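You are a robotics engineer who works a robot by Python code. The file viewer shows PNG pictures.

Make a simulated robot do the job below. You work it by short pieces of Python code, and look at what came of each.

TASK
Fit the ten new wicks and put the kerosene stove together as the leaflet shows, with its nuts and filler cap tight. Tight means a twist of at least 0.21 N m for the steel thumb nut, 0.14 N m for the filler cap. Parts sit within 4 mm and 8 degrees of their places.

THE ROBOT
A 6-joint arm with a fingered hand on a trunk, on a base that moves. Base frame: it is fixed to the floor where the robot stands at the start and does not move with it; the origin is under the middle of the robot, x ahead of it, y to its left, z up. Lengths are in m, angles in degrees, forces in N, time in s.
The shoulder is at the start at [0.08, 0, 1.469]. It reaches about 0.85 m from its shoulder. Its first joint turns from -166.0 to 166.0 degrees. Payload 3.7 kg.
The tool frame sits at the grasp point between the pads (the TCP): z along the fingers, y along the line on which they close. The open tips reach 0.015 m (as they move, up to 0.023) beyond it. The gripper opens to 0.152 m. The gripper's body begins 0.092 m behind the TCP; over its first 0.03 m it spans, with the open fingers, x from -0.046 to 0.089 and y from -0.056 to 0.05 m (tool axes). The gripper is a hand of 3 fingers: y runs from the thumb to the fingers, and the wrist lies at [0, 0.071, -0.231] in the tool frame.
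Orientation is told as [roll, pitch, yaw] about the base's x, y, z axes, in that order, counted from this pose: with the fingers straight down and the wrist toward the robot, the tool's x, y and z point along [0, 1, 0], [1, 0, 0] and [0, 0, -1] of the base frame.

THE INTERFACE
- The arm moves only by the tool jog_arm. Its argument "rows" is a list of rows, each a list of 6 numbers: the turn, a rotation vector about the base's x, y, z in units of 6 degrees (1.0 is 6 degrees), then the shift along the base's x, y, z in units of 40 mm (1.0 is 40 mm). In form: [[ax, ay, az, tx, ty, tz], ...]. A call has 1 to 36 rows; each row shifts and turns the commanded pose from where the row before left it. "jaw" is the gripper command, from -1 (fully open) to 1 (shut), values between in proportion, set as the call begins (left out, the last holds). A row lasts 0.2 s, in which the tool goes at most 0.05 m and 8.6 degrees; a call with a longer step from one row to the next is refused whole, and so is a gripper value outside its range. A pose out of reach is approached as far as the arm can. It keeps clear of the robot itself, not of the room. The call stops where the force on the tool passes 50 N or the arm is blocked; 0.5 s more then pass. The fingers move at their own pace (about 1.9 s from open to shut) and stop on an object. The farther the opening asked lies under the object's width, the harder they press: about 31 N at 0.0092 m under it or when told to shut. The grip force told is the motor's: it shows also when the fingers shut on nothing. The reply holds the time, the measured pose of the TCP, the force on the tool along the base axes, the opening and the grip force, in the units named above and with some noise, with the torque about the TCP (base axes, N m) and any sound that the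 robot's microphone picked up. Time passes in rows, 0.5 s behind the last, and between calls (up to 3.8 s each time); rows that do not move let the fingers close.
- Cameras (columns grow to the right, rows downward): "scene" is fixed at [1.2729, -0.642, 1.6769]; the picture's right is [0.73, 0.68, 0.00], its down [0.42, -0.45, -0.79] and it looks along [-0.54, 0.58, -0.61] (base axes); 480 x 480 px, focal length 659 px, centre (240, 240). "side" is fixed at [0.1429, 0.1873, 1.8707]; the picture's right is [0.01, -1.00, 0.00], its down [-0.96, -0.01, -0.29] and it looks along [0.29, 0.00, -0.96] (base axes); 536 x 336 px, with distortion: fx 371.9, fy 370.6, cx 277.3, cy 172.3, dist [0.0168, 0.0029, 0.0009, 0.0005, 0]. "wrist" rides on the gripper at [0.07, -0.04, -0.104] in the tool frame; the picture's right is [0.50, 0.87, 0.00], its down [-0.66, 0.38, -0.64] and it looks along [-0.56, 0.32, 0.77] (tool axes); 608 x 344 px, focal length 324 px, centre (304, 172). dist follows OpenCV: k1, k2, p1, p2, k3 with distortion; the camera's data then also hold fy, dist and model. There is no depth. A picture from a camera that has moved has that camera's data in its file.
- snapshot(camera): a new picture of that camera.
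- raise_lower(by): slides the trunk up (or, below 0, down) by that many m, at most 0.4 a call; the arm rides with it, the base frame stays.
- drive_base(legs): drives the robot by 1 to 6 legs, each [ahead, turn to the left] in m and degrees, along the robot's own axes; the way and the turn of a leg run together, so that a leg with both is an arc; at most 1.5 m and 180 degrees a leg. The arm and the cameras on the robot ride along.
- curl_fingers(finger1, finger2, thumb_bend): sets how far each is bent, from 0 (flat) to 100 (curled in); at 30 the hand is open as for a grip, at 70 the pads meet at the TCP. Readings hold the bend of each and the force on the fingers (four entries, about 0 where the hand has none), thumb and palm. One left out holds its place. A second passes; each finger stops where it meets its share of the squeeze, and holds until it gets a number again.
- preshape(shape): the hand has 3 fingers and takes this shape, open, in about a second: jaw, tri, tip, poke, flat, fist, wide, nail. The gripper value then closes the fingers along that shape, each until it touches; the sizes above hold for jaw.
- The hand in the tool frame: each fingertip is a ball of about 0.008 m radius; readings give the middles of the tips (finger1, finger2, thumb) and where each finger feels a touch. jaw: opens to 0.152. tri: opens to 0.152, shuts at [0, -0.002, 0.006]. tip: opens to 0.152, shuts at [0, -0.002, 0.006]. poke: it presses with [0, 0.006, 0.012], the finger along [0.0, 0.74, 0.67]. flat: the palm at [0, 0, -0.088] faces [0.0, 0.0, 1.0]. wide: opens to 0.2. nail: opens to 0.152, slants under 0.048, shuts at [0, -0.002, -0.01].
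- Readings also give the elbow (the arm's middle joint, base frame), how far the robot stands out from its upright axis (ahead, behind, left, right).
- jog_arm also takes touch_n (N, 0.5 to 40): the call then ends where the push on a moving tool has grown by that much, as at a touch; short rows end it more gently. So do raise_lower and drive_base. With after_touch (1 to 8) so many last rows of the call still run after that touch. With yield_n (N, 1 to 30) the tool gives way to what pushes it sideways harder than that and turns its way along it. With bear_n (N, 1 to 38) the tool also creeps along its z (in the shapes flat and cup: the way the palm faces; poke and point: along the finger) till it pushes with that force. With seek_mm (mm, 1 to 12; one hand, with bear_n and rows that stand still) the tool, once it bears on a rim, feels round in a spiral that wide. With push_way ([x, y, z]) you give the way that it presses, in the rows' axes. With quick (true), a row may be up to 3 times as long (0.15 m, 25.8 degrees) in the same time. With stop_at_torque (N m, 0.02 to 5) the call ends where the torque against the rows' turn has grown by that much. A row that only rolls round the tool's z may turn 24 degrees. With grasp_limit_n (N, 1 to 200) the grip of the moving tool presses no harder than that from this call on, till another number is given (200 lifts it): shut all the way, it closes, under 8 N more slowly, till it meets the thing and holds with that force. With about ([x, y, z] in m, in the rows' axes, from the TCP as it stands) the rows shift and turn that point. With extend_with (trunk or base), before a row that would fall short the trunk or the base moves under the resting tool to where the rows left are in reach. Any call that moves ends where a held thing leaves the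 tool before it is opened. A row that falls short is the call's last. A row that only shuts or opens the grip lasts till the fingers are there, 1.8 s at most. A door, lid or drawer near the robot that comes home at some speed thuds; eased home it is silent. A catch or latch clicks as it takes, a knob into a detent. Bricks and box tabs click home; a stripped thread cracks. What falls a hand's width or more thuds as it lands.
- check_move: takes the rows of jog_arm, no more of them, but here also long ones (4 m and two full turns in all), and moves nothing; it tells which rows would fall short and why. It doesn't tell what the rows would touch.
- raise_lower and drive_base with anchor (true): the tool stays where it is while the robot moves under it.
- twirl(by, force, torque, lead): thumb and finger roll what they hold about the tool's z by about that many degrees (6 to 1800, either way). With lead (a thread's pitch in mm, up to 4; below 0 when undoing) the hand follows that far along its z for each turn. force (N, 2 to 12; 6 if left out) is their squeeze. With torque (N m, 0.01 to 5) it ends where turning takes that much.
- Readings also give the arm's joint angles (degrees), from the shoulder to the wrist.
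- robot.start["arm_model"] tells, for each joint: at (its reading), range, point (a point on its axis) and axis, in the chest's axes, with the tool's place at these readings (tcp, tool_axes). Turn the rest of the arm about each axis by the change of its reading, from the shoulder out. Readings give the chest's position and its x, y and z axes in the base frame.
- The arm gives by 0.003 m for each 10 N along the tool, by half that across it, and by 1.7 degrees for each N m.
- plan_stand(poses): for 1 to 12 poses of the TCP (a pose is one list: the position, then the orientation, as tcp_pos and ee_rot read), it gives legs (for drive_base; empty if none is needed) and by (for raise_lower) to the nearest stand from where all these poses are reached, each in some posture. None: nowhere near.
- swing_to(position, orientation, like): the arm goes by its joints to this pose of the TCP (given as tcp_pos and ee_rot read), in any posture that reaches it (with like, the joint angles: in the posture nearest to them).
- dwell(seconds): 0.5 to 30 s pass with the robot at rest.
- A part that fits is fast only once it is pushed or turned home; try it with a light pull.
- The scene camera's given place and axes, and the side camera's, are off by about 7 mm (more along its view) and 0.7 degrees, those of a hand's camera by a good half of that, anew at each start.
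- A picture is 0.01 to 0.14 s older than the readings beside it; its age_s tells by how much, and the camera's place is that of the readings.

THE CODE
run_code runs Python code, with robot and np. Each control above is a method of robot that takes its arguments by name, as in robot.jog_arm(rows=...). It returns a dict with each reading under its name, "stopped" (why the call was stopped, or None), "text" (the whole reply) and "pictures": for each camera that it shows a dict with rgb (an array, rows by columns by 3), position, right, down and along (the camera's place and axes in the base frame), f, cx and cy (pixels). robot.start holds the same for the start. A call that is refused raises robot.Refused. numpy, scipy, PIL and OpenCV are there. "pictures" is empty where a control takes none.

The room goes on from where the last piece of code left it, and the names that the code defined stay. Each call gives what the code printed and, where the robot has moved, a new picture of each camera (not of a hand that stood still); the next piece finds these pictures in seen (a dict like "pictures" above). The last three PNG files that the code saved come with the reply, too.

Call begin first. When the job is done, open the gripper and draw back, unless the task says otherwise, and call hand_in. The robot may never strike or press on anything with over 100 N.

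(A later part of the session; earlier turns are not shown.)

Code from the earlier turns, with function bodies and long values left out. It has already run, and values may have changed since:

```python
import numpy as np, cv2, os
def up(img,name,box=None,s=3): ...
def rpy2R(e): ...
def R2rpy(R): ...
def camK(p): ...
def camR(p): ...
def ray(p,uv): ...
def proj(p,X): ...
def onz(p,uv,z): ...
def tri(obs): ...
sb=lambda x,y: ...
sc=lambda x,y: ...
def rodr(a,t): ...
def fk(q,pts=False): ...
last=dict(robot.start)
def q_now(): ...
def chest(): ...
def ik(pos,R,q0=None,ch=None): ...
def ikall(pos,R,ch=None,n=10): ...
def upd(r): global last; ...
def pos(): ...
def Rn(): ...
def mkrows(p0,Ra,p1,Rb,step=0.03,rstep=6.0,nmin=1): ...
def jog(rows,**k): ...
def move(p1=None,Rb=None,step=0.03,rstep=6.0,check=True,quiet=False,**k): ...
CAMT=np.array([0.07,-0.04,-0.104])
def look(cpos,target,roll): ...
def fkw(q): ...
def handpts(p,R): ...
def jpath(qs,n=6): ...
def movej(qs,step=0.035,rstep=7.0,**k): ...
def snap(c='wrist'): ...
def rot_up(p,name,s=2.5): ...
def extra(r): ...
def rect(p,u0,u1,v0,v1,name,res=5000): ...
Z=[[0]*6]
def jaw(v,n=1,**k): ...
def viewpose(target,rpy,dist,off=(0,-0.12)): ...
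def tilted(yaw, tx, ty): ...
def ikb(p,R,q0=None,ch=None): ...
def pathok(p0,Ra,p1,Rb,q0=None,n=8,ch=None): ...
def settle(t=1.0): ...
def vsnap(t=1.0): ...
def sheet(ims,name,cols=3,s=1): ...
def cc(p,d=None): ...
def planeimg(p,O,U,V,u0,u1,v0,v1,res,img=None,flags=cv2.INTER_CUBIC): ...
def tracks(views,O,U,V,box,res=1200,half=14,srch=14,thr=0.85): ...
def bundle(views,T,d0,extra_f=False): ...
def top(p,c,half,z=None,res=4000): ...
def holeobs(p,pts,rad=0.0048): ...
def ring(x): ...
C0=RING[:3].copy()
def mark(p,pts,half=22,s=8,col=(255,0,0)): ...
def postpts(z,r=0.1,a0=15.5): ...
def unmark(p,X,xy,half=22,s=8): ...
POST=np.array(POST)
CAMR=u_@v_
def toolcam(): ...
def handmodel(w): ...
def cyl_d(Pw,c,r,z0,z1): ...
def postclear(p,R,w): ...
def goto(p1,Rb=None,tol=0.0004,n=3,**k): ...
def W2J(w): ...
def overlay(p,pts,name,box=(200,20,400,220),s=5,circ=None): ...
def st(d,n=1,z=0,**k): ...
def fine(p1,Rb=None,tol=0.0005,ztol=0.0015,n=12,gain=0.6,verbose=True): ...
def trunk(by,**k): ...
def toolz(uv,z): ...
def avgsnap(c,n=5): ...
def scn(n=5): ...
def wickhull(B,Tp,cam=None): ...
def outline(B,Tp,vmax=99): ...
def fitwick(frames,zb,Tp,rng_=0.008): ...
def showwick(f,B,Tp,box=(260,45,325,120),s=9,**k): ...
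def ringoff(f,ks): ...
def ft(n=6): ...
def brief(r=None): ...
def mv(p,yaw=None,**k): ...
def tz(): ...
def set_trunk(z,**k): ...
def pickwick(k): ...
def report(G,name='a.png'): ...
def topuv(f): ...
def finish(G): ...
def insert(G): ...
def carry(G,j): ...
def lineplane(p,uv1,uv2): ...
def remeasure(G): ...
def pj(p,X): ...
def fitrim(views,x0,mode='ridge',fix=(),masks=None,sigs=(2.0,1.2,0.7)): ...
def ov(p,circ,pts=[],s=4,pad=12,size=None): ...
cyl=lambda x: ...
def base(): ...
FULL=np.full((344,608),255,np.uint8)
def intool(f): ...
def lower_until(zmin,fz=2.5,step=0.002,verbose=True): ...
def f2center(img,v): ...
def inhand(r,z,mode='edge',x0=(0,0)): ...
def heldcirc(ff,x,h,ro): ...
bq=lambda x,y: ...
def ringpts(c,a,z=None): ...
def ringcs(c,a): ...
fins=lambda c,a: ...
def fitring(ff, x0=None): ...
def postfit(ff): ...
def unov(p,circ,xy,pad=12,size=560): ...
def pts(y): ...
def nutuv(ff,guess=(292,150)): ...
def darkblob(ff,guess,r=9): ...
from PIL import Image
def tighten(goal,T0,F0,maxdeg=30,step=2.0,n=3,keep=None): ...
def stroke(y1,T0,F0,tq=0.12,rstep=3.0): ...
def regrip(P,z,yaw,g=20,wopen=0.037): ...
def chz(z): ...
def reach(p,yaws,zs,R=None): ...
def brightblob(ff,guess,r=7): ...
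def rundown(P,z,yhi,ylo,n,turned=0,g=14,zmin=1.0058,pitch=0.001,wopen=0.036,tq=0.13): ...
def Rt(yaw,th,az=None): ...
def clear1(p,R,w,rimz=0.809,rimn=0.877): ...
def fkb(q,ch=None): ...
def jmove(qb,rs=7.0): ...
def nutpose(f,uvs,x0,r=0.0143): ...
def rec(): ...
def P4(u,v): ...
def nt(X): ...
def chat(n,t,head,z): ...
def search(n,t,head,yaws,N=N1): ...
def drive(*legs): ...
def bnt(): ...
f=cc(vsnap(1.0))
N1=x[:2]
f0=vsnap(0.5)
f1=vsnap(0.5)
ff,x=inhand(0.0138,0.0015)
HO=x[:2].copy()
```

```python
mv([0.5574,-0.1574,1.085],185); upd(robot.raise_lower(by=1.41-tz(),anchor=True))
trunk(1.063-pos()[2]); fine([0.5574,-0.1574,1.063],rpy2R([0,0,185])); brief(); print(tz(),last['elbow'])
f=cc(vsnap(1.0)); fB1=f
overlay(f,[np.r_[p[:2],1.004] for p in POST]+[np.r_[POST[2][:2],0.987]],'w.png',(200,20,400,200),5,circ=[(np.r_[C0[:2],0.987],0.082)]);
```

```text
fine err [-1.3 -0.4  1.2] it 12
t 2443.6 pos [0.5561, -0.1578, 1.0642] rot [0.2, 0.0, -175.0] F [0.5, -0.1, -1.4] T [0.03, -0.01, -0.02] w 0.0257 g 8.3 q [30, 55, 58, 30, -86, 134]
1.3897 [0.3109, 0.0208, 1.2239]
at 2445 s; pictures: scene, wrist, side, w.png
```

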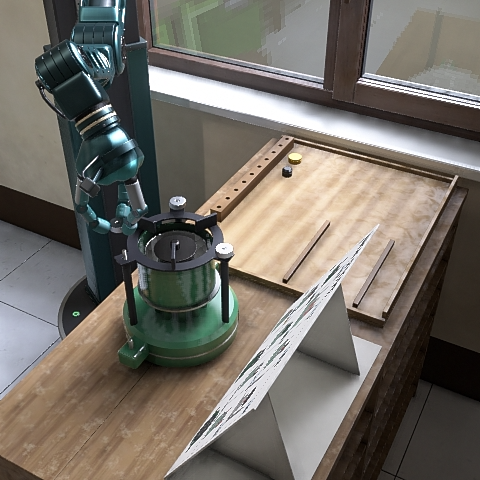

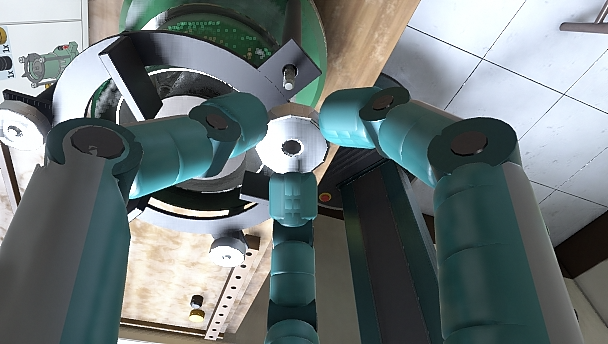

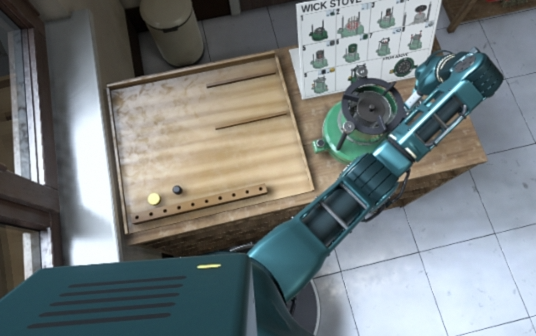

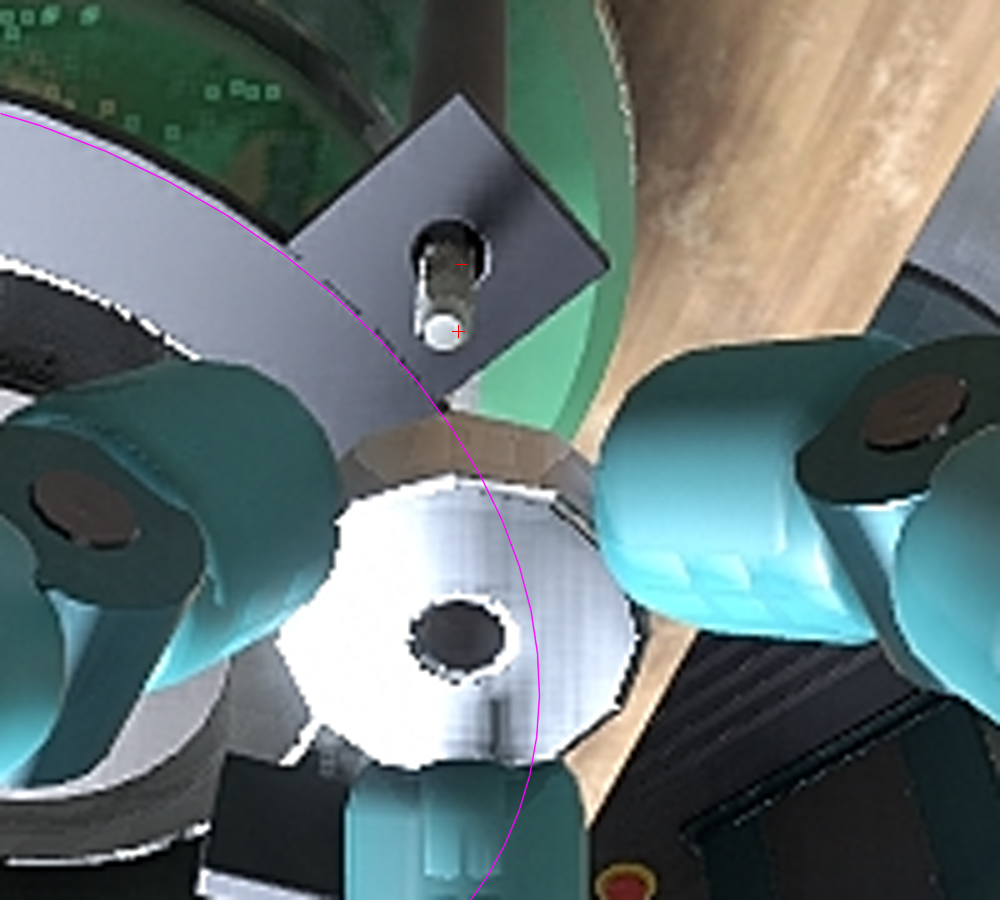

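```python
u1=np.array([443/5+200-0.4,331/5+20-0.4]); o=toolz(u1,1.0642-1.004); print(o,onz(fB1,u1,1.004))
hole=toolz((291.7,147.3),0.0029); print(hole,HO)
o[:2]-=hole[:2]; o[2]=0; PB=(pos()+Rn()@o)[:2]; print(PB)
trunk(-0.018); fine([*PB,1.046],rpy2R([0,0,185]))
fB2=cc(vsnap(1.0)); brief()
overlay(fB2,[np.r_[PB,1.004]],'w.png',(220,40,380,200),5);
```

```text
[-0.0017 -0.0023  0.0602] [ 0.5587 -0.1566  1.004 ]
[ 0.0012 -0.0005  0.0029] [0.0005 0.0001]
[ 0.5578 -0.1547]
  fine err [ 0.7  0.  -0.2] it 12
t 2457.4 pos [0.5585, -0.1547, 1.0458] rot [0.1, 0.0, -175.0] F [-0.02, 0.15, -0.29] T [-0.01, -0.01, 0.01] w 0.0259 g 8.5 q [30, 55, 59, 30, -86, 135]
at 2457 s; pictures: scene, wrist, side, w.png
```

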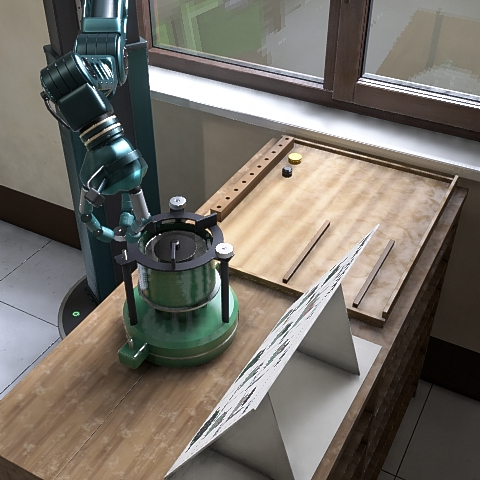

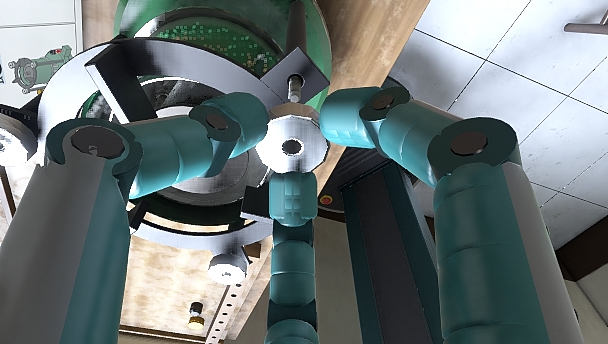

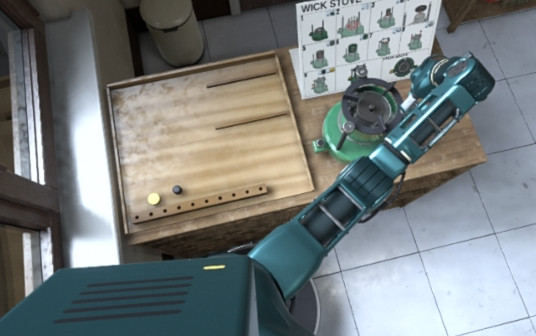

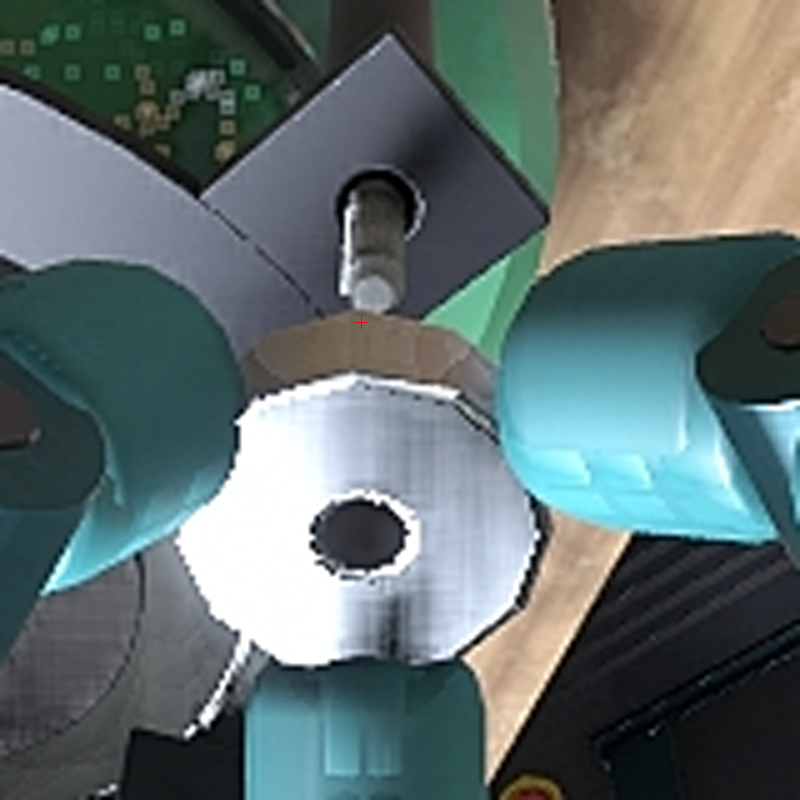

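```python
x=fitrim([intool(fB2)],[0.0005,0.0001,0.004,0.0138],'edge',fix=(3,),masks=[FULL],sigs=(1.5,0.8)); print(x,last.get('touch'))
u2=np.array([294.4,98.0]); o=toolz(u2,1.0458-1.004); print(o,onz(fB2,u2,1.004))
hole=toolz((292.0,146.3),0.004); print(hole)
o[:2]-=hole[:2]*0.7; o[2]=0; PB=(pos()+Rn()@o)[:2]; print(PB)
fine([*PB,1.046],rpy2R([0,0,185]))
f=cc(vsnap(0.6)); up(f['rgb'],'k.png',(220,40,380,200),4)
trunk(1.030-pos()[2]); 
hit=lower_until(1.008,fz=2.5,step=0.002); print(hit)
f=vsnap(0.5); up(f['rgb'],'w.png',(220,60,380,200),5)
```

```text
[ 0.0017 -0.001   0.0024  0.0138] [[0.0136, 0.0064, 0.0064], [-0.0136, 0.006, 0.0055], [-0.0005, -0.0148, 0.0055]]
[ 0.0023 -0.0005  0.0418] [ 0.5586 -0.1581  1.004 ]
[ 0.001  -0.0002  0.004 ]
[ 0.5589 -0.1562]
  fine err [-0.3  0.1  1.3] it 6
    [ 0.5582 -0.1555  1.0268] [-0.22 -0.6  -0.42] [0.0, -0.02, 0.0]
    [ 0.559  -0.1561  1.0257] [-0.15 -0.15 -0.13] [0.01, 0.02, 0.0]
    [ 0.5592 -0.1567  1.023 ] [-0.25 -0.02 -0.4 ] [-0.03, 0.01, -0.01]
    [ 0.5574 -0.1566  1.0212] [ 0.06  0.03 -0.35] [0.0, 0.01, 0.0]
    [ 0.5581 -0.1565  1.0197] [-0.62  0.16 -0.17] [-0.01, -0.04, 0.0]
    [ 0.5591 -0.1561  1.0164] [-0.24  0.44 -0.26] [0.02, 0.03, 0.01]
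    [ 0.5583 -0.1558  1.0145] [-0.33  0.61 -0.09] [-0.01, -0.04, -0.01]
    [ 0.5589 -0.1552  1.0132] [-0.35  0.97 -0.46] [0.02, -0.02, 0.0]
    [ 0.5596 -0.1559  1.0116] [-1.02  1.06 -0.01] [-0.01, 0.0, -0.01]
    [ 0.5579 -0.1563  1.011 ] [-0.33  0.56  2.76] [0.0, 0.01, -0.01]
True
at 2481 s; pictures: scene, wrist, side, k.png, w.png
```

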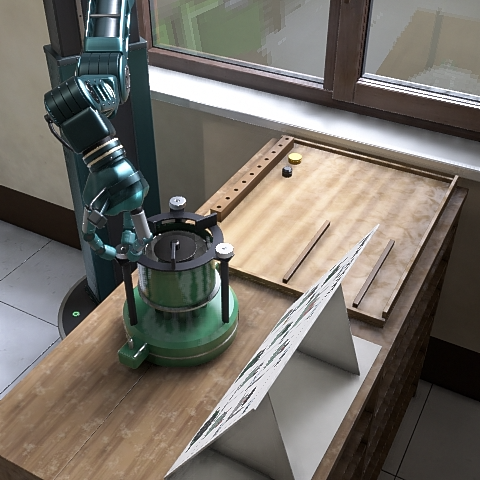

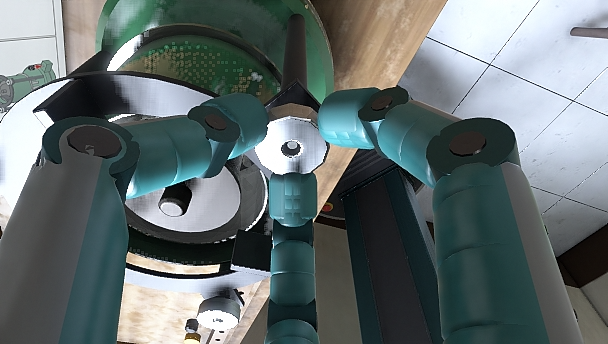

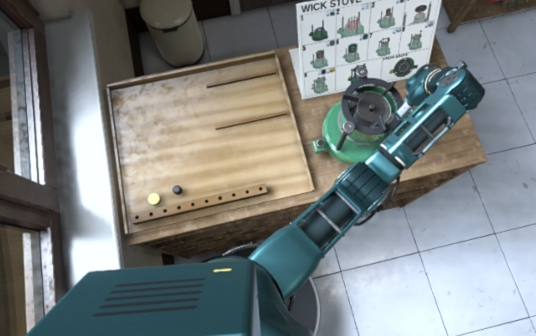

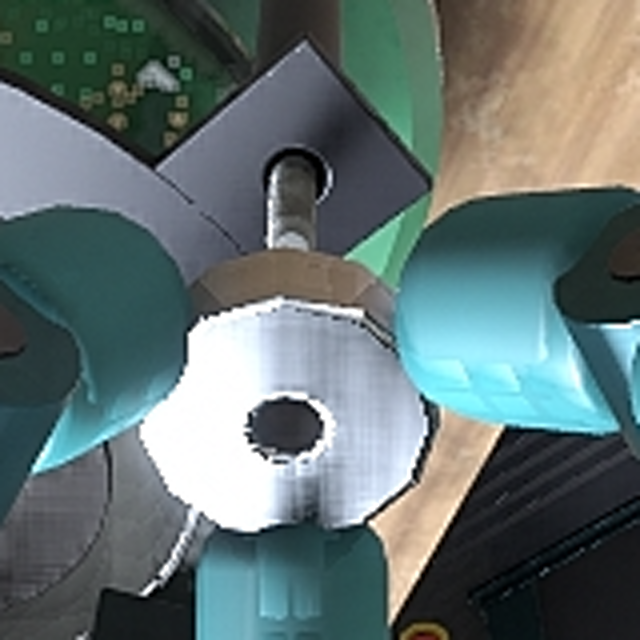

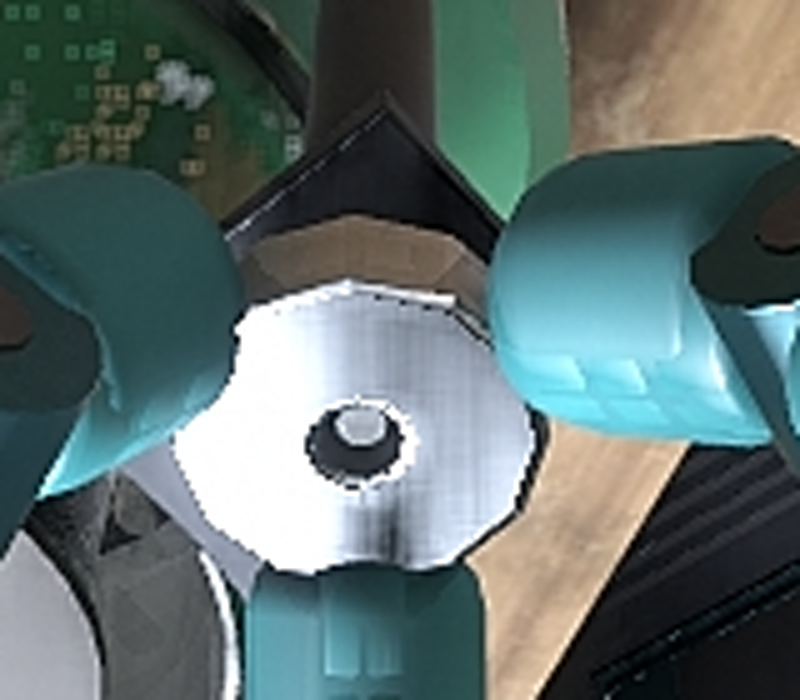

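```python
def yawn(): return last['ee_rot'][2]%360
def stroke(y1,T0,F0,tq=0.12,rstep=3.0):
    y=yawn(); n=int(np.ceil((y-y1)/rstep))
    r=jog([[0,0,-(y-y1)/n/6,0,0,0]]*n,stop_at_torque=tq)
    stp=r['stopped']; ex=[l for l in extra(r) if not l.startswith(('touch:','mean force'))]
    F,T=ft(3); print('stroke to',last['ee_rot'],'Tz %.3f'%(T[2]-T0[2]),'F',np.round(F-F0,1),last['tcp_pos'],last['gripper_width'],last['finger forces'],stp,ex)
    return stp,T[2]-T0[2]
def rundown(P,z,yhi,ylo,n,turned=0,g=14,zmin=1.0062,pitch=0.001,wopen=0.036,tq=0.13):
    P=np.array(P,float); ims=[]; done=False
    for i in range(n):
        zz=max(zmin,z-turned/360*pitch)
        jog(Z*1,jaw=W2J(wopen))
        mv([*P,zz],yhi,rstep=8); fine([*P,zz],rpy2R([0,0,yhi]),verbose=False,tol=0.0008,n=5)
        F0,T0=ft(1)
        jog(Z*3,jaw=1.0,grasp_limit_n=g); Fg=np.array(last.get('mean force',last['contact_force']))-F0; pg=pos()
        y=yawn(); m=int(np.ceil((y-ylo)/3.0))
        r=jog([[0,0,-(y-ylo)/m/6,0,0,0]]*m,stop_at_torque=tq); stp=r['stopped']
        F,T=ft(1); turned+=y-yawn(); F=F-F0
        print('%d turned %d'%(i,turned),np.round(pg,4),np.round(Fg,1),'|',last['tcp_pos'],np.round(F,1),'Tz %.2f'%T[2],'w',last['gripper_width'],'g',last['grasp_force'],stp or '',*[l for l in extra(r) if not l.startswith(('touch:','mean force','stopped'))])
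        P=0.7*P+0.3*(0.5*(pg[:2]+Fg[:2]*0.0004)+0.5*(pos()[:2]+F[:2]*0.0004))
        ims.append(snap()['rgb'][100:200,240:350])
        if stp or T[2]>0.12 or np.linalg.norm(F)>8: done=True; break
    sheet(ims,'k.png',5,2.5)
    return P,turned,done
stroke(155,np.zeros(3),np.zeros(3),tq=0.15)
PB=np.array([0.5585,-0.1558])
PB,turned,done=rundown(PB,1.0098,209,155,14,30); print(PB,turned,done)
```

```text
stroke to [-0.1, 0.1, 155.0] Tz 0.007 F [0.1 0.1 2.6] [0.5579, -0.1561, 1.0107] 0.0273 [9.0, 10.8, 0.0, 0.0, 12.3, 0.0] None []
0 turned 83 [ 0.5581 -0.1553  1.0088] [0.4 0.1 0. ] | [0.5577, -0.1558, 1.0088] [-2.3 -1.1 -0.3] Tz 0.03 w 0.024 g 14.4 
1 turned 137 [ 0.5585 -0.1554  1.0079] [ 0.5 -0.1  0.1] | [0.559, -0.1558, 1.0078] [ 0.9  0.8 -0.3] Tz 0.05 w 0.0264 g 10.0 
2 turned 191 [ 0.5593 -0.1542  1.009 ] [-0.2  0.   0.1] | [0.5598, -0.1551, 1.0108] [1.2 2.5 0.1] Tz 0.02 w 0.0253 g 13.8 
3 turned 244 [ 0.5588 -0.1551  1.0072] [-0.3  0.7 -0.1] | [0.5603, -0.1549, 1.0082] [2.6 0.2 0. ] Tz 0.04 w 0.0249 g 13.7 
4 turned 298 [ 0.5592 -0.1543  1.0083] [-0.2 -0.1  0.1] | [0.5596, -0.1548, 1.0086] [-1.1 -1.6 -0. ] Tz 0.02 w 0.0254 g 13.8 
5 turned 352 [ 0.5589 -0.1548  1.0074] [0.4 0.  0. ] | [0.5593, -0.1546, 1.0066] [-2.2 -1.3 -0. ] Tz 0.05 w 0.0235 g 14.0 
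6 turned 407 [ 0.5594 -0.1546  1.0103] [1.4 0.4 1. ] | [0.5601, -0.1561, 1.0092] [ 2.  -2.   0.4] Tz 0.03 w 0.0237 g 13.8 
7 turned 460 [ 0.5599 -0.1556  1.0085] [ 0.1 -0.1  0.1] | [0.5595, -0.1561, 1.0084] [-1.  -2.6 -0. ] Tz 0.05 w 0.0255 g 14.4 
8 turned 513 [ 0.56   -0.1558  1.0087] [0.3 0.4 0.1] | [0.5595, -0.1565, 1.0084] [-1.2  1.   0. ] Tz 0.04 w 0.0264 g 13.9 
9 turned 567 [ 0.5592 -0.1565  1.0084] [-0.4 -0.1 -0.2] | [0.5591, -0.1571, 1.0083] [-0.9  0.6 -0.2] Tz 0.03 w 0.0243 g 9.4 
10 turned 620 [ 0.5585 -0.1574  1.0077] [-0.9 -0.8  0. ] | [0.5577, -0.1568, 1.0078] [-3.8 -0.1  0.2] Tz 0.02 w 0.0261 g 14.0 
11 turned 674 [ 0.5592 -0.1563  1.0077] [ 0.2 -0.6  0.2] | [0.5595, -0.1581, 1.0069] [-2.2 -1.6 -0.2] Tz 0.03 w 0.0234 g 13.5 
12 turned 727 [ 0.5593 -0.1567  1.0068] [0.6 0.3 0.3] | [0.5588, -0.1568, 1.0071] [-0.7  1.3 -0.1] Tz 0.05 w 0.026 g 9.9 
13 turned 782 [ 0.5594 -0.1569  1.007 ] [-0.3  0.7  0.2] | [0.5593, -0.1569, 1.0069] [1.2 1.9 0.2] Tz 0.03 w 0.0266 g 14.1 
[ 0.5591 -0.1566] 782.4999999999999 False
at 2644 s; pictures: scene, wrist, side, k.png
```

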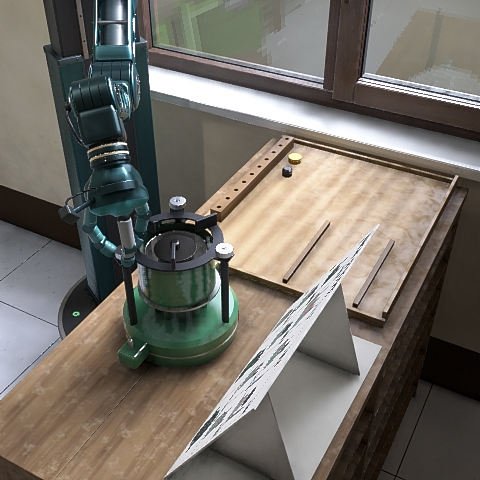

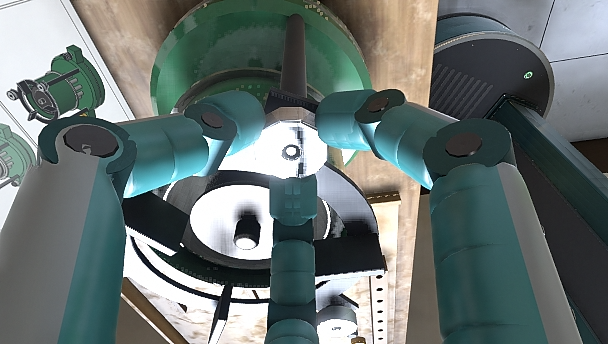

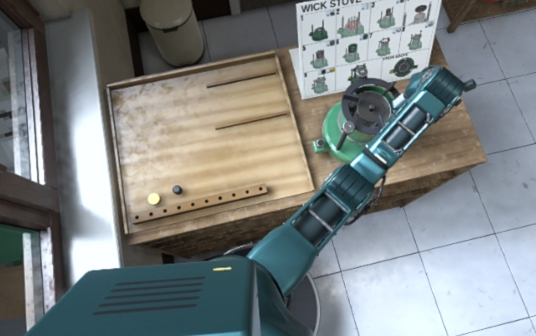

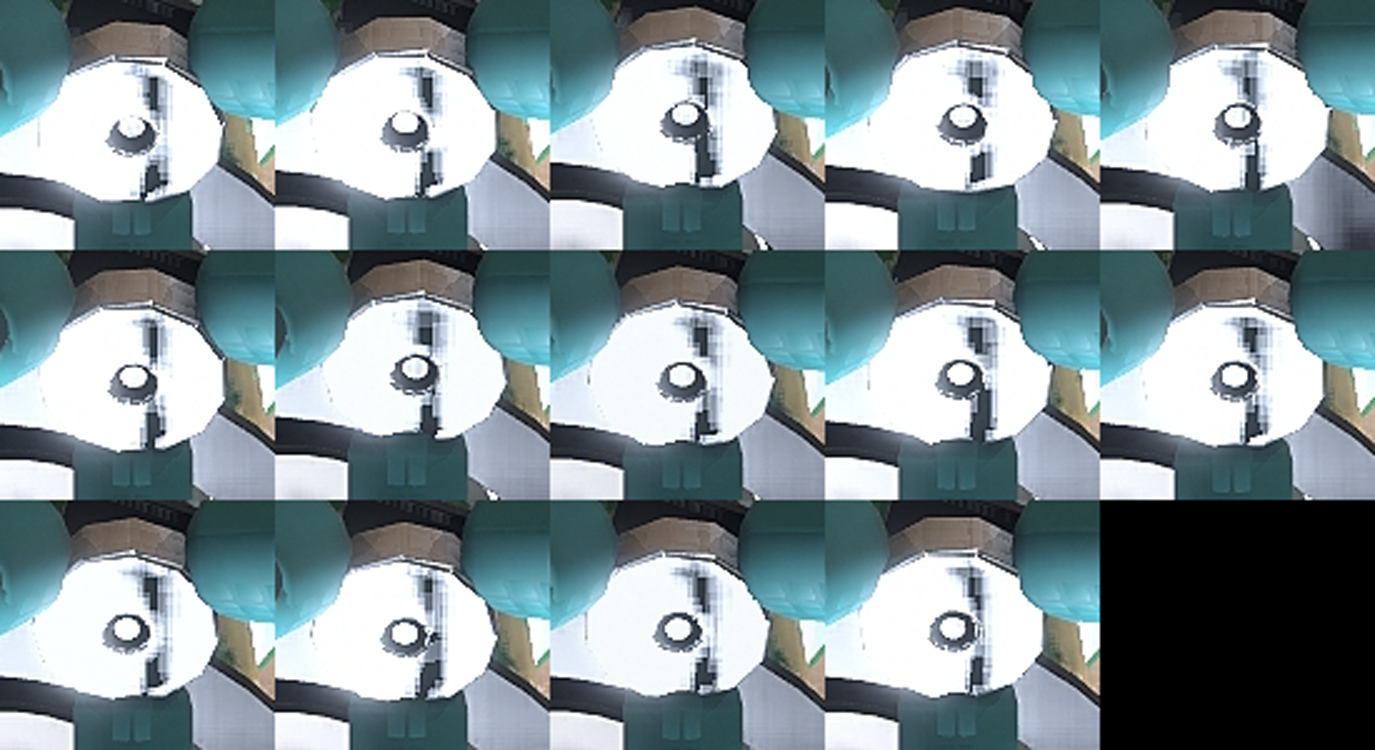

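```python
PB,turned,done=rundown(PB,1.0098,209,155,16,turned); print(PB,turned,done)
```

```text
0 turned 836 [ 0.5589 -0.1554  1.0063] [-0.8  0.8 -0. ] | [0.5588, -0.1546, 1.0074] [ 0.9  2.3 -0.1] Tz 0.03 w 0.0256 g 14.3 
1 turned 890 [ 0.5598 -0.1552  1.0073] [-0.6  0.2  0.2] | [0.5597, -0.1561, 1.0076] [-0.4  0.6  0.3] Tz 0.04 w 0.024 g 10.0 
2 turned 944 [ 0.5583 -0.1555  1.0064] [-0.4 -0.6  0.1] | [0.5582, -0.1551, 1.0064] [-3.8  0.   0.2] Tz 0.00 w 0.0243 g 13.9 
3 turned 998 [ 0.5597 -0.155   1.0072] [ 0.3 -0.2  0.1] | [0.5599, -0.1557, 1.0075] [ 0.3 -2.9  0. ] Tz 0.05 w 0.0235 g 14.2 
4 turned 1052 [ 0.5603 -0.1564  1.0064] [ 1.6  0.3 -0.1] | [0.5578, -0.1563, 1.0043] [-1.6 -1.  -0.4] Tz 0.05 w 0.0229 g 13.7 
5 turned 1106 [ 0.5589 -0.1544  1.0076] [ 0.9  0.4 -0. ] | [0.5587, -0.1573, 1.0065] [ 2.6 -0.9  0.4] Tz 0.02 w 0.0244 g 13.9 
6 turned 1159 [ 0.5594 -0.1551  1.0072] [0.4 0.1 0.4] | [0.5584, -0.1565, 1.0068] [ 0.4 -0.5  0.4] Tz 0.05 w 0.0261 g 10.0 
7 turned 1213 [ 0.5589 -0.1559  1.0053] [-0.4  0.6  0.3] | [0.5587, -0.1561, 1.0051] [-1.9  2.5 -0.1] Tz 0.05 w 0.0246 g 14.4 
8 turned 1267 [ 0.5583 -0.156   1.0062] [0.  0.  0.4] | [0.5586, -0.1561, 1.0062] [-0.2  0.9 -0.1] Tz 0.03 w 0.0245 g 13.7 
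9 turned 1321 [ 0.5589 -0.1561  1.0056] [ 0.4 -0.1  0.2] | [0.5586, -0.1566, 1.0044] [ 1.1 -0.9 -0.2] Tz 0.06 w 0.0264 g 9.8 
10 turned 1375 [ 0.5601 -0.1563  1.0064] [ 0.1 -0.2 -0.1] | [0.5602, -0.1587, 1.0043] [-2.  -2.   0.4] Tz 0.00 w 0.0266 g 13.9 
11 turned 1429 [ 0.561  -0.1578  1.0047] [ 0.1  0.1 -0.1] | [0.5608, -0.1579, 1.0045] [-2.1 -1.  -0.1] Tz 0.02 w 0.0253 g 13.6 
12 turned 1484 [ 0.5594 -0.1566  1.005 ] [ 0.2 -0.2 -0.2] | [0.5588, -0.1565, 1.0049] [-2.5 -1.  -0.5] Tz 0.02 w 0.0251 g 14.5 
13 turned 1537 [ 0.5588 -0.1567  1.0056] [-0.9  0.   0.1] | [0.5587, -0.1559, 1.0062] [-2.7  2.1 -0.6] Tz 0.17 w 0.024 g 14.4 
[ 0.5589 -0.1566] 1537.8999999999996 True
at 2807 s; pictures: scene, wrist, side, k.png
```

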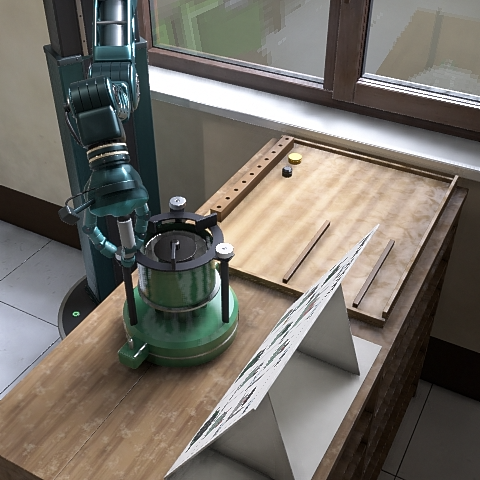

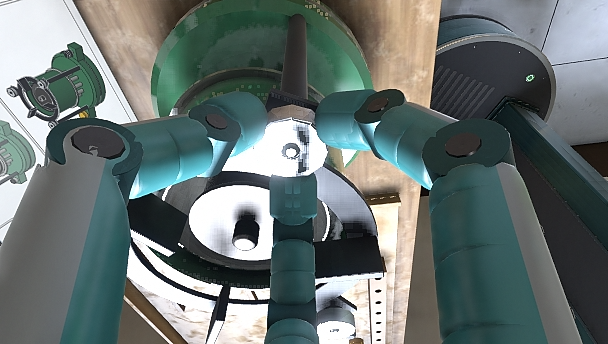

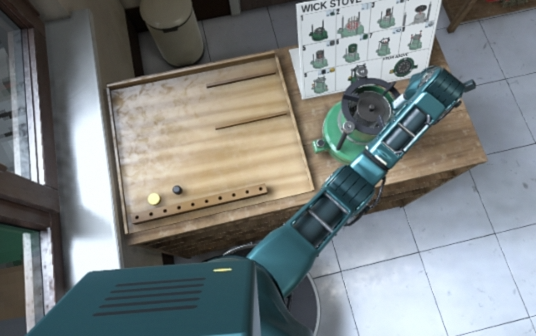

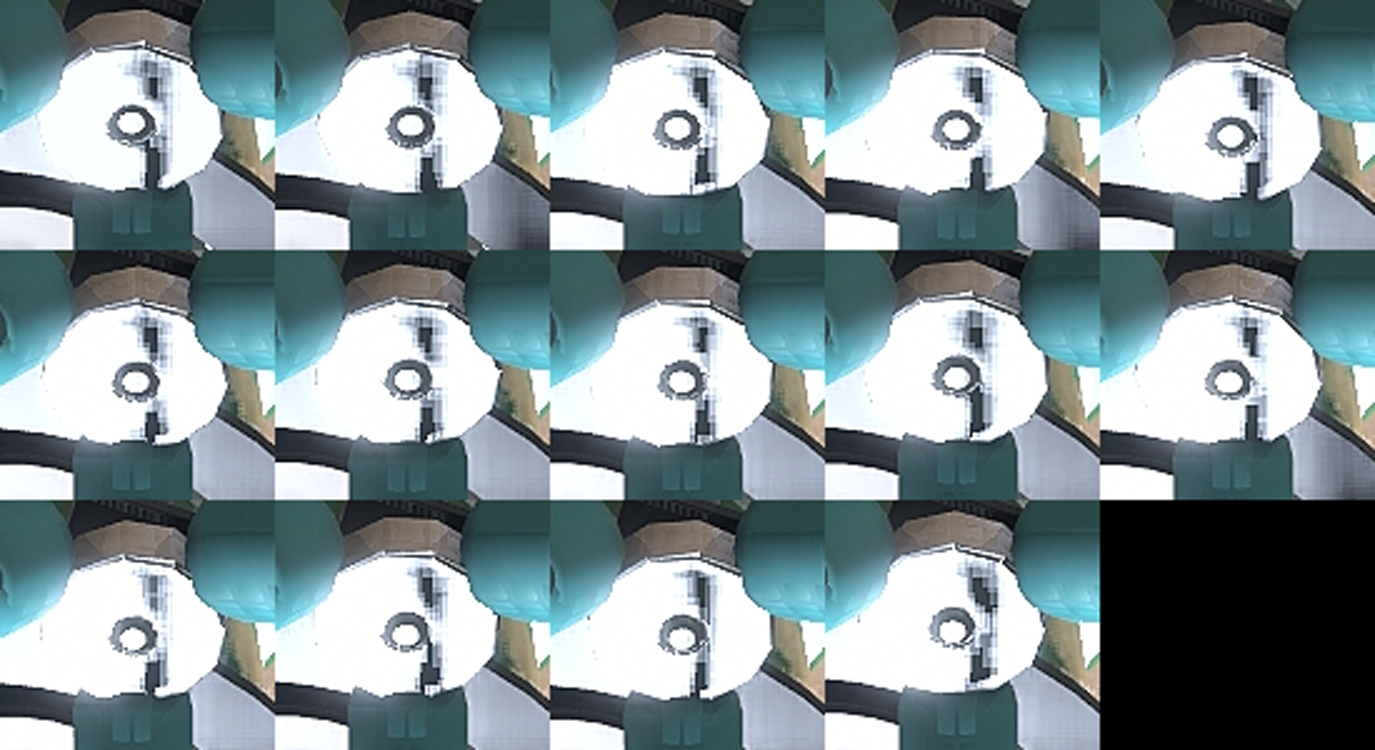

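```python
F0,T0=regrip(PB,1.0066,208,g=26,wopen=0.037); T0=np.zeros(3)
kk=[]
lg=tighten(0.295,T0,F0,maxdeg=50,step=5,keep=kk,n=3)
if lg[-1]<0.295:
    F0,T0=regrip(PB,1.0066,200,g=26,wopen=0.037); T0=np.zeros(3)
    lg=tighten(0.295,T0,F0,maxdeg=40,step=4,keep=kk,n=4)
sheet(kk,'k.png',5,2.5); print(last.get('touch'))
```

```text
regrip [0.5594, -0.1557, 1.0068] [-0.1, 0.0, -151.7] g 18.1 w 0.0235 F [-0.2  0.2  0.3]
yaw -156.6 Tz 0.140 F [-0.9  0.7 -0. ] w 0.0238 [20.1, 24.2, 0.0, 0.1, 27.7, 0.1] [0.5591, -0.1557, 1.0067]
yaw -161.2 Tz 0.150 F [-0.9  0.9  0.2] w 0.0235 [20.1, 24.2, 0.1, 0.0, 27.7, 0.0] [0.559, -0.1557, 1.0067]
yaw -166.6 Tz 0.170 F [-1.5  0.9  0.1] w 0.0235 [19.7, 24.3, 0.0, 0.1, 27.6, 0.0] [0.5589, -0.1557, 1.0067]
yaw -171.7 Tz 0.197 F [-2.3 -0.6  0.1] w 0.0238 [20.4, 24.6, 0.1, 0.0, 28.0, 0.0] [0.559, -0.1555, 1.0066]
yaw -176.6 Tz 0.173 F [-1.1  0.4  0.1] w 0.024 [19.3, 24.5, 0.0, 0.1, 28.6, 0.0] [0.5589, -0.1555, 1.0066]
yaw 178.5 Tz 0.187 F [-1.   0.9  0.2] w 0.0241 [19.0, 24.8, 0.1, 0.0, 28.7, 0.1] [0.5589, -0.1555, 1.0066]
yaw 173.8 Tz 0.247 F [-0.8  0.8 -0.2] w 0.024 [18.0, 24.7, 0.0, 0.0, 28.4, 0.0] [0.5596, -0.1567, 1.0073]
yaw 168.8 Tz 0.238 F [-1.1  0.8  0.1] w 0.0242 [17.0, 24.7, 0.0, 0.1, 28.1, 0.0] [0.5597, -0.1565, 1.0073]
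yaw 163.5 Tz 0.233 F [-0.9  0.6 -0.1] w 0.0242 [16.6, 24.9, 0.0, 0.1, 28.2, 0.1] [0.5596, -0.1565, 1.0073]
yaw 158.8 Tz 0.292 F [-0.8  0.8 -0. ] w 0.0242 [16.6, 24.9, 0.0, 0.1, 28.2, 0.0] [0.5596, -0.1565, 1.0073]
 regrip [0.5608, -0.1576, 1.0079] [-0.2, 0.2, -160.3] g 18.1 w 0.0242 F [0.1 0.9 0.1]
yaw -163.8 Tz 0.062 F [ 1.2  1.9 -0.1] w 0.0239 [23.4, 21.0, 0.0, 0.1, 24.7, 0.0] [0.559, -0.1567, 1.0046]
yaw -167.6 Tz 0.198 F [1.6 2.4 0.2] w 0.0243 [26.4, 21.5, 0.0, 0.0, 24.5, 0.1] [0.5595, -0.1565, 1.0045]
yaw -171.4 Tz 0.277 F [2.7 2.6 0.2] w 0.0242 [26.6, 20.0, 0.0, 0.0, 25.4, 0.0] [0.5607, -0.1565, 1.0055]
yaw -175.2 Tz 0.293 F [1.9 2.4 0. ] w 0.0244 [27.3, 19.0, 0.0, 0.1, 24.8, 0.0] [0.5608, -0.1568, 1.0055]
yaw -179.4 Tz 0.307 F [2.  2.3 0.2] w 0.0242 [27.0, 18.3, 0.1, 0.0, 24.7, 0.1] [0.5619, -0.1562, 1.0061]
[[0.0127, 0.0067, 0.005], [-0.0128, 0.0085, 0.0049], [0.0013, -0.0127, 0.006]]
at 2877 s; pictures: scene, wrist, side, k.png
```

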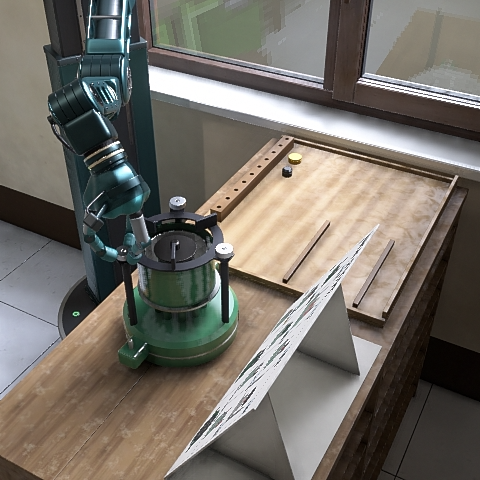

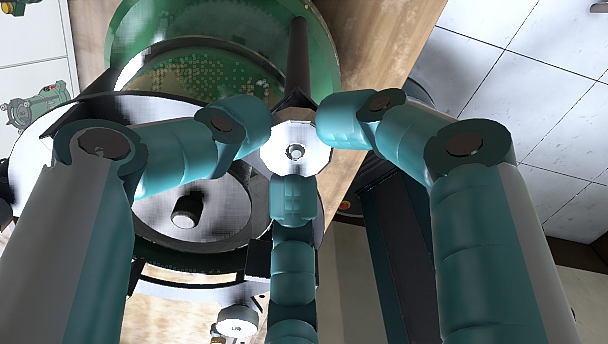

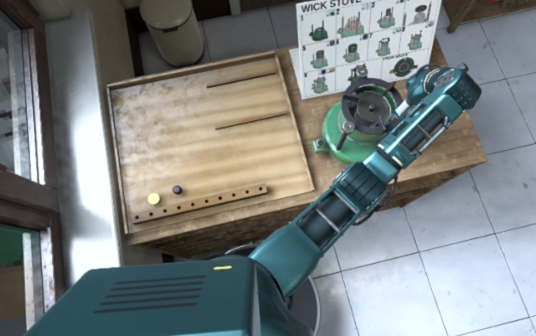

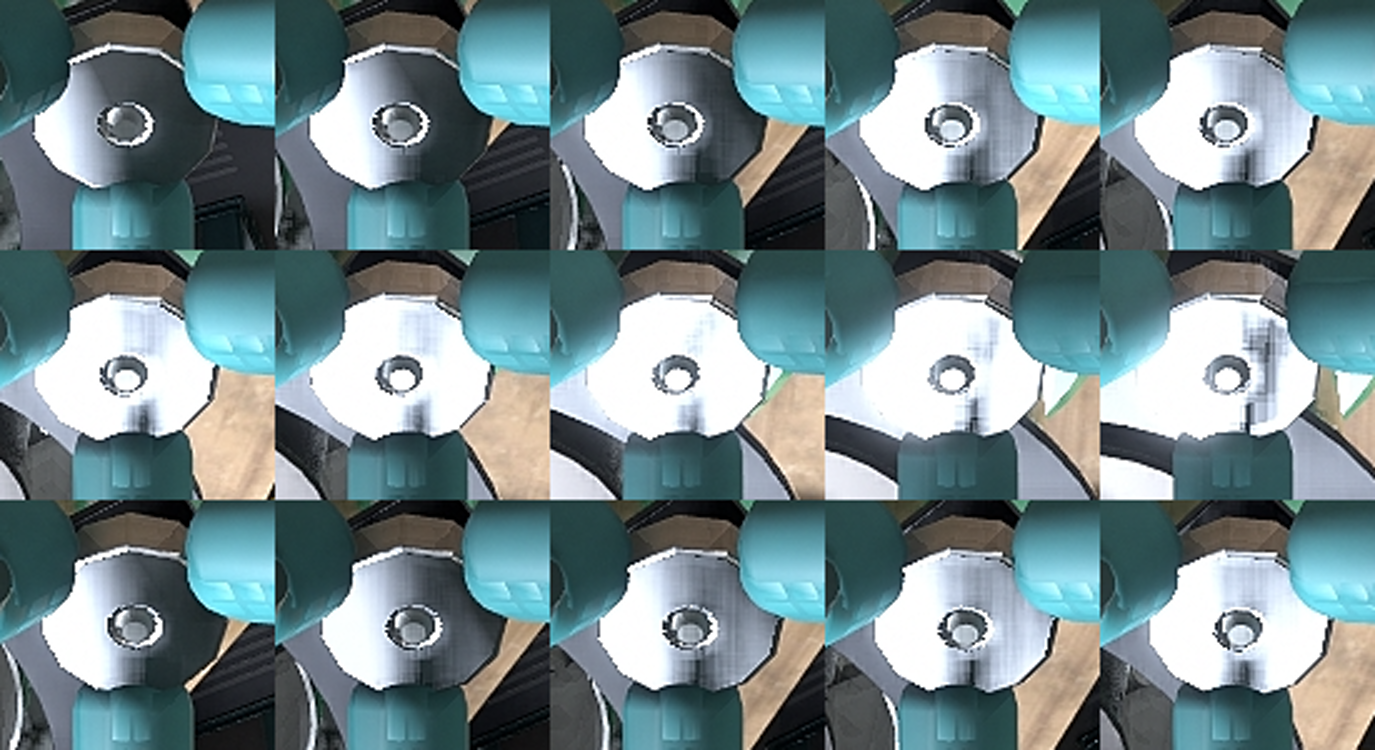

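```python
jog(Z*2,jaw=W2J(0.040)); settle(0.5); brief()
trunk(0.02); trunk(0.045)
jog(Z*2,jaw=W2J(0.09))
SP=np.array([0.592,-0.198,0.84])
for yaw,th,p in [(160,15,[0.575,-0.20,1.075]),(160,20,[0.58,-0.215,1.075]),(170,22,[0.58,-0.225,1.075])]:
    R=Rt(yaw,th,-45); q,e=ikb(np.array(p),R); cam=np.array(p)+R@CAMT; c=(SP-cam)@(R@CAMR); print(yaw,th,np.round(q),round(e,4),np.round(cam,3),np.round(c[:2]/c[2]*324+[304,172]))
```

```text
t 2878.8 pos [0.5604, -0.1564, 1.0073] rot [0.0, -0.1, 179.9] F [0.15, -0.12, -0.18] T [-0.04, 0.01, 0.02] w 0.0386 g 0.0 q [30, 54, 60, 27, -84, 139]
160 15 [ 30.  47.  70.  18. -66. 153.] 0.0 [ 0.568 -0.259  1.192] [321.  62.]
160 20 [ 30.  46.  71.  19. -61. 150.] 0.0 [ 0.566 -0.266  1.195] [333.  94.]
170 22 [ 32.  47.  68.  28. -62. 136.] 0.0 [ 0.576 -0.27   1.199] [318. 113.]
at 2882 s; pictures: scene, wrist, side
```

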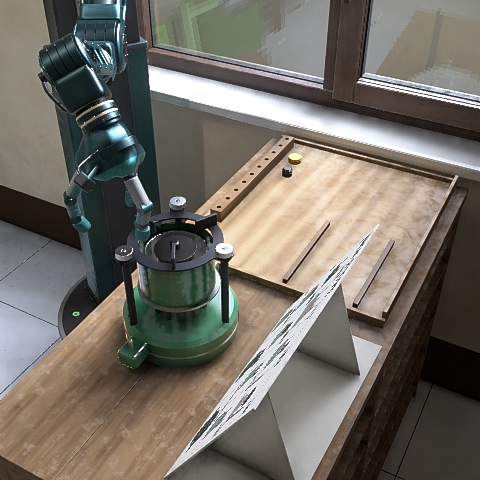

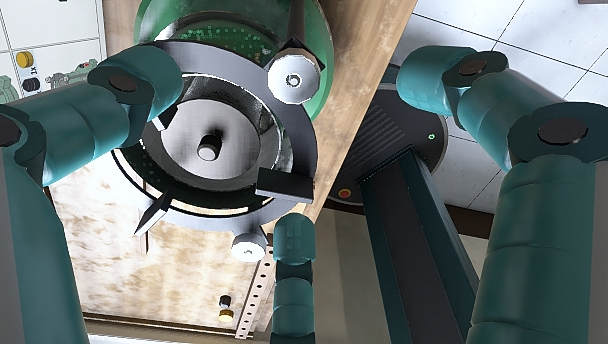

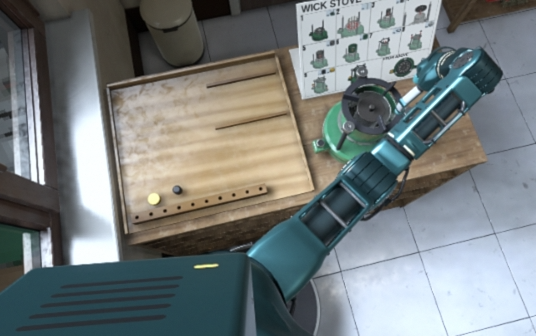

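```python
mv([0.58,-0.225,1.075],Rt(170,22,-45)); fS1=cc(vsnap(1.0)); brief()
mv([0.535,-0.27,1.075],Rt(160,20,-45)); fS2=cc(vsnap(1.0)); brief()
ims=[]
for f in (fS1,fS2):
    u,v=pj(f,[SP])[0].astype(int); ims.append(overlay(f,[SP],None,(u-55,v-55,u+55,v+55),6)); print(u-55,v-55)
sheet(ims,'k.png',2)
s=scn(8); up(s['rgb'],'s.png',(105,325,165,380),12)
```

```text
t 2885.1 pos [0.58, -0.2252, 1.0749] rot [12.9, 18.4, 171.9] F [0.01, 0.07, -0.03] T [0.01, 0.02, -0.02] w 0.0901 g 0.0 q [32, 46, 69, 28, -62, 136]
t 2887.1 pos [0.535, -0.2689, 1.0724] rot [8.9, 17.8, 161.5] F [-0.02, 0.08, -0.18] T [-0.01, -0.03, 0.0] w 0.0901 g 0.0 q [38, 48, 66, 26, -61, 142]
258 54
221 71
at 2887 s; pictures: scene, wrist, side, k.png, s.png
```

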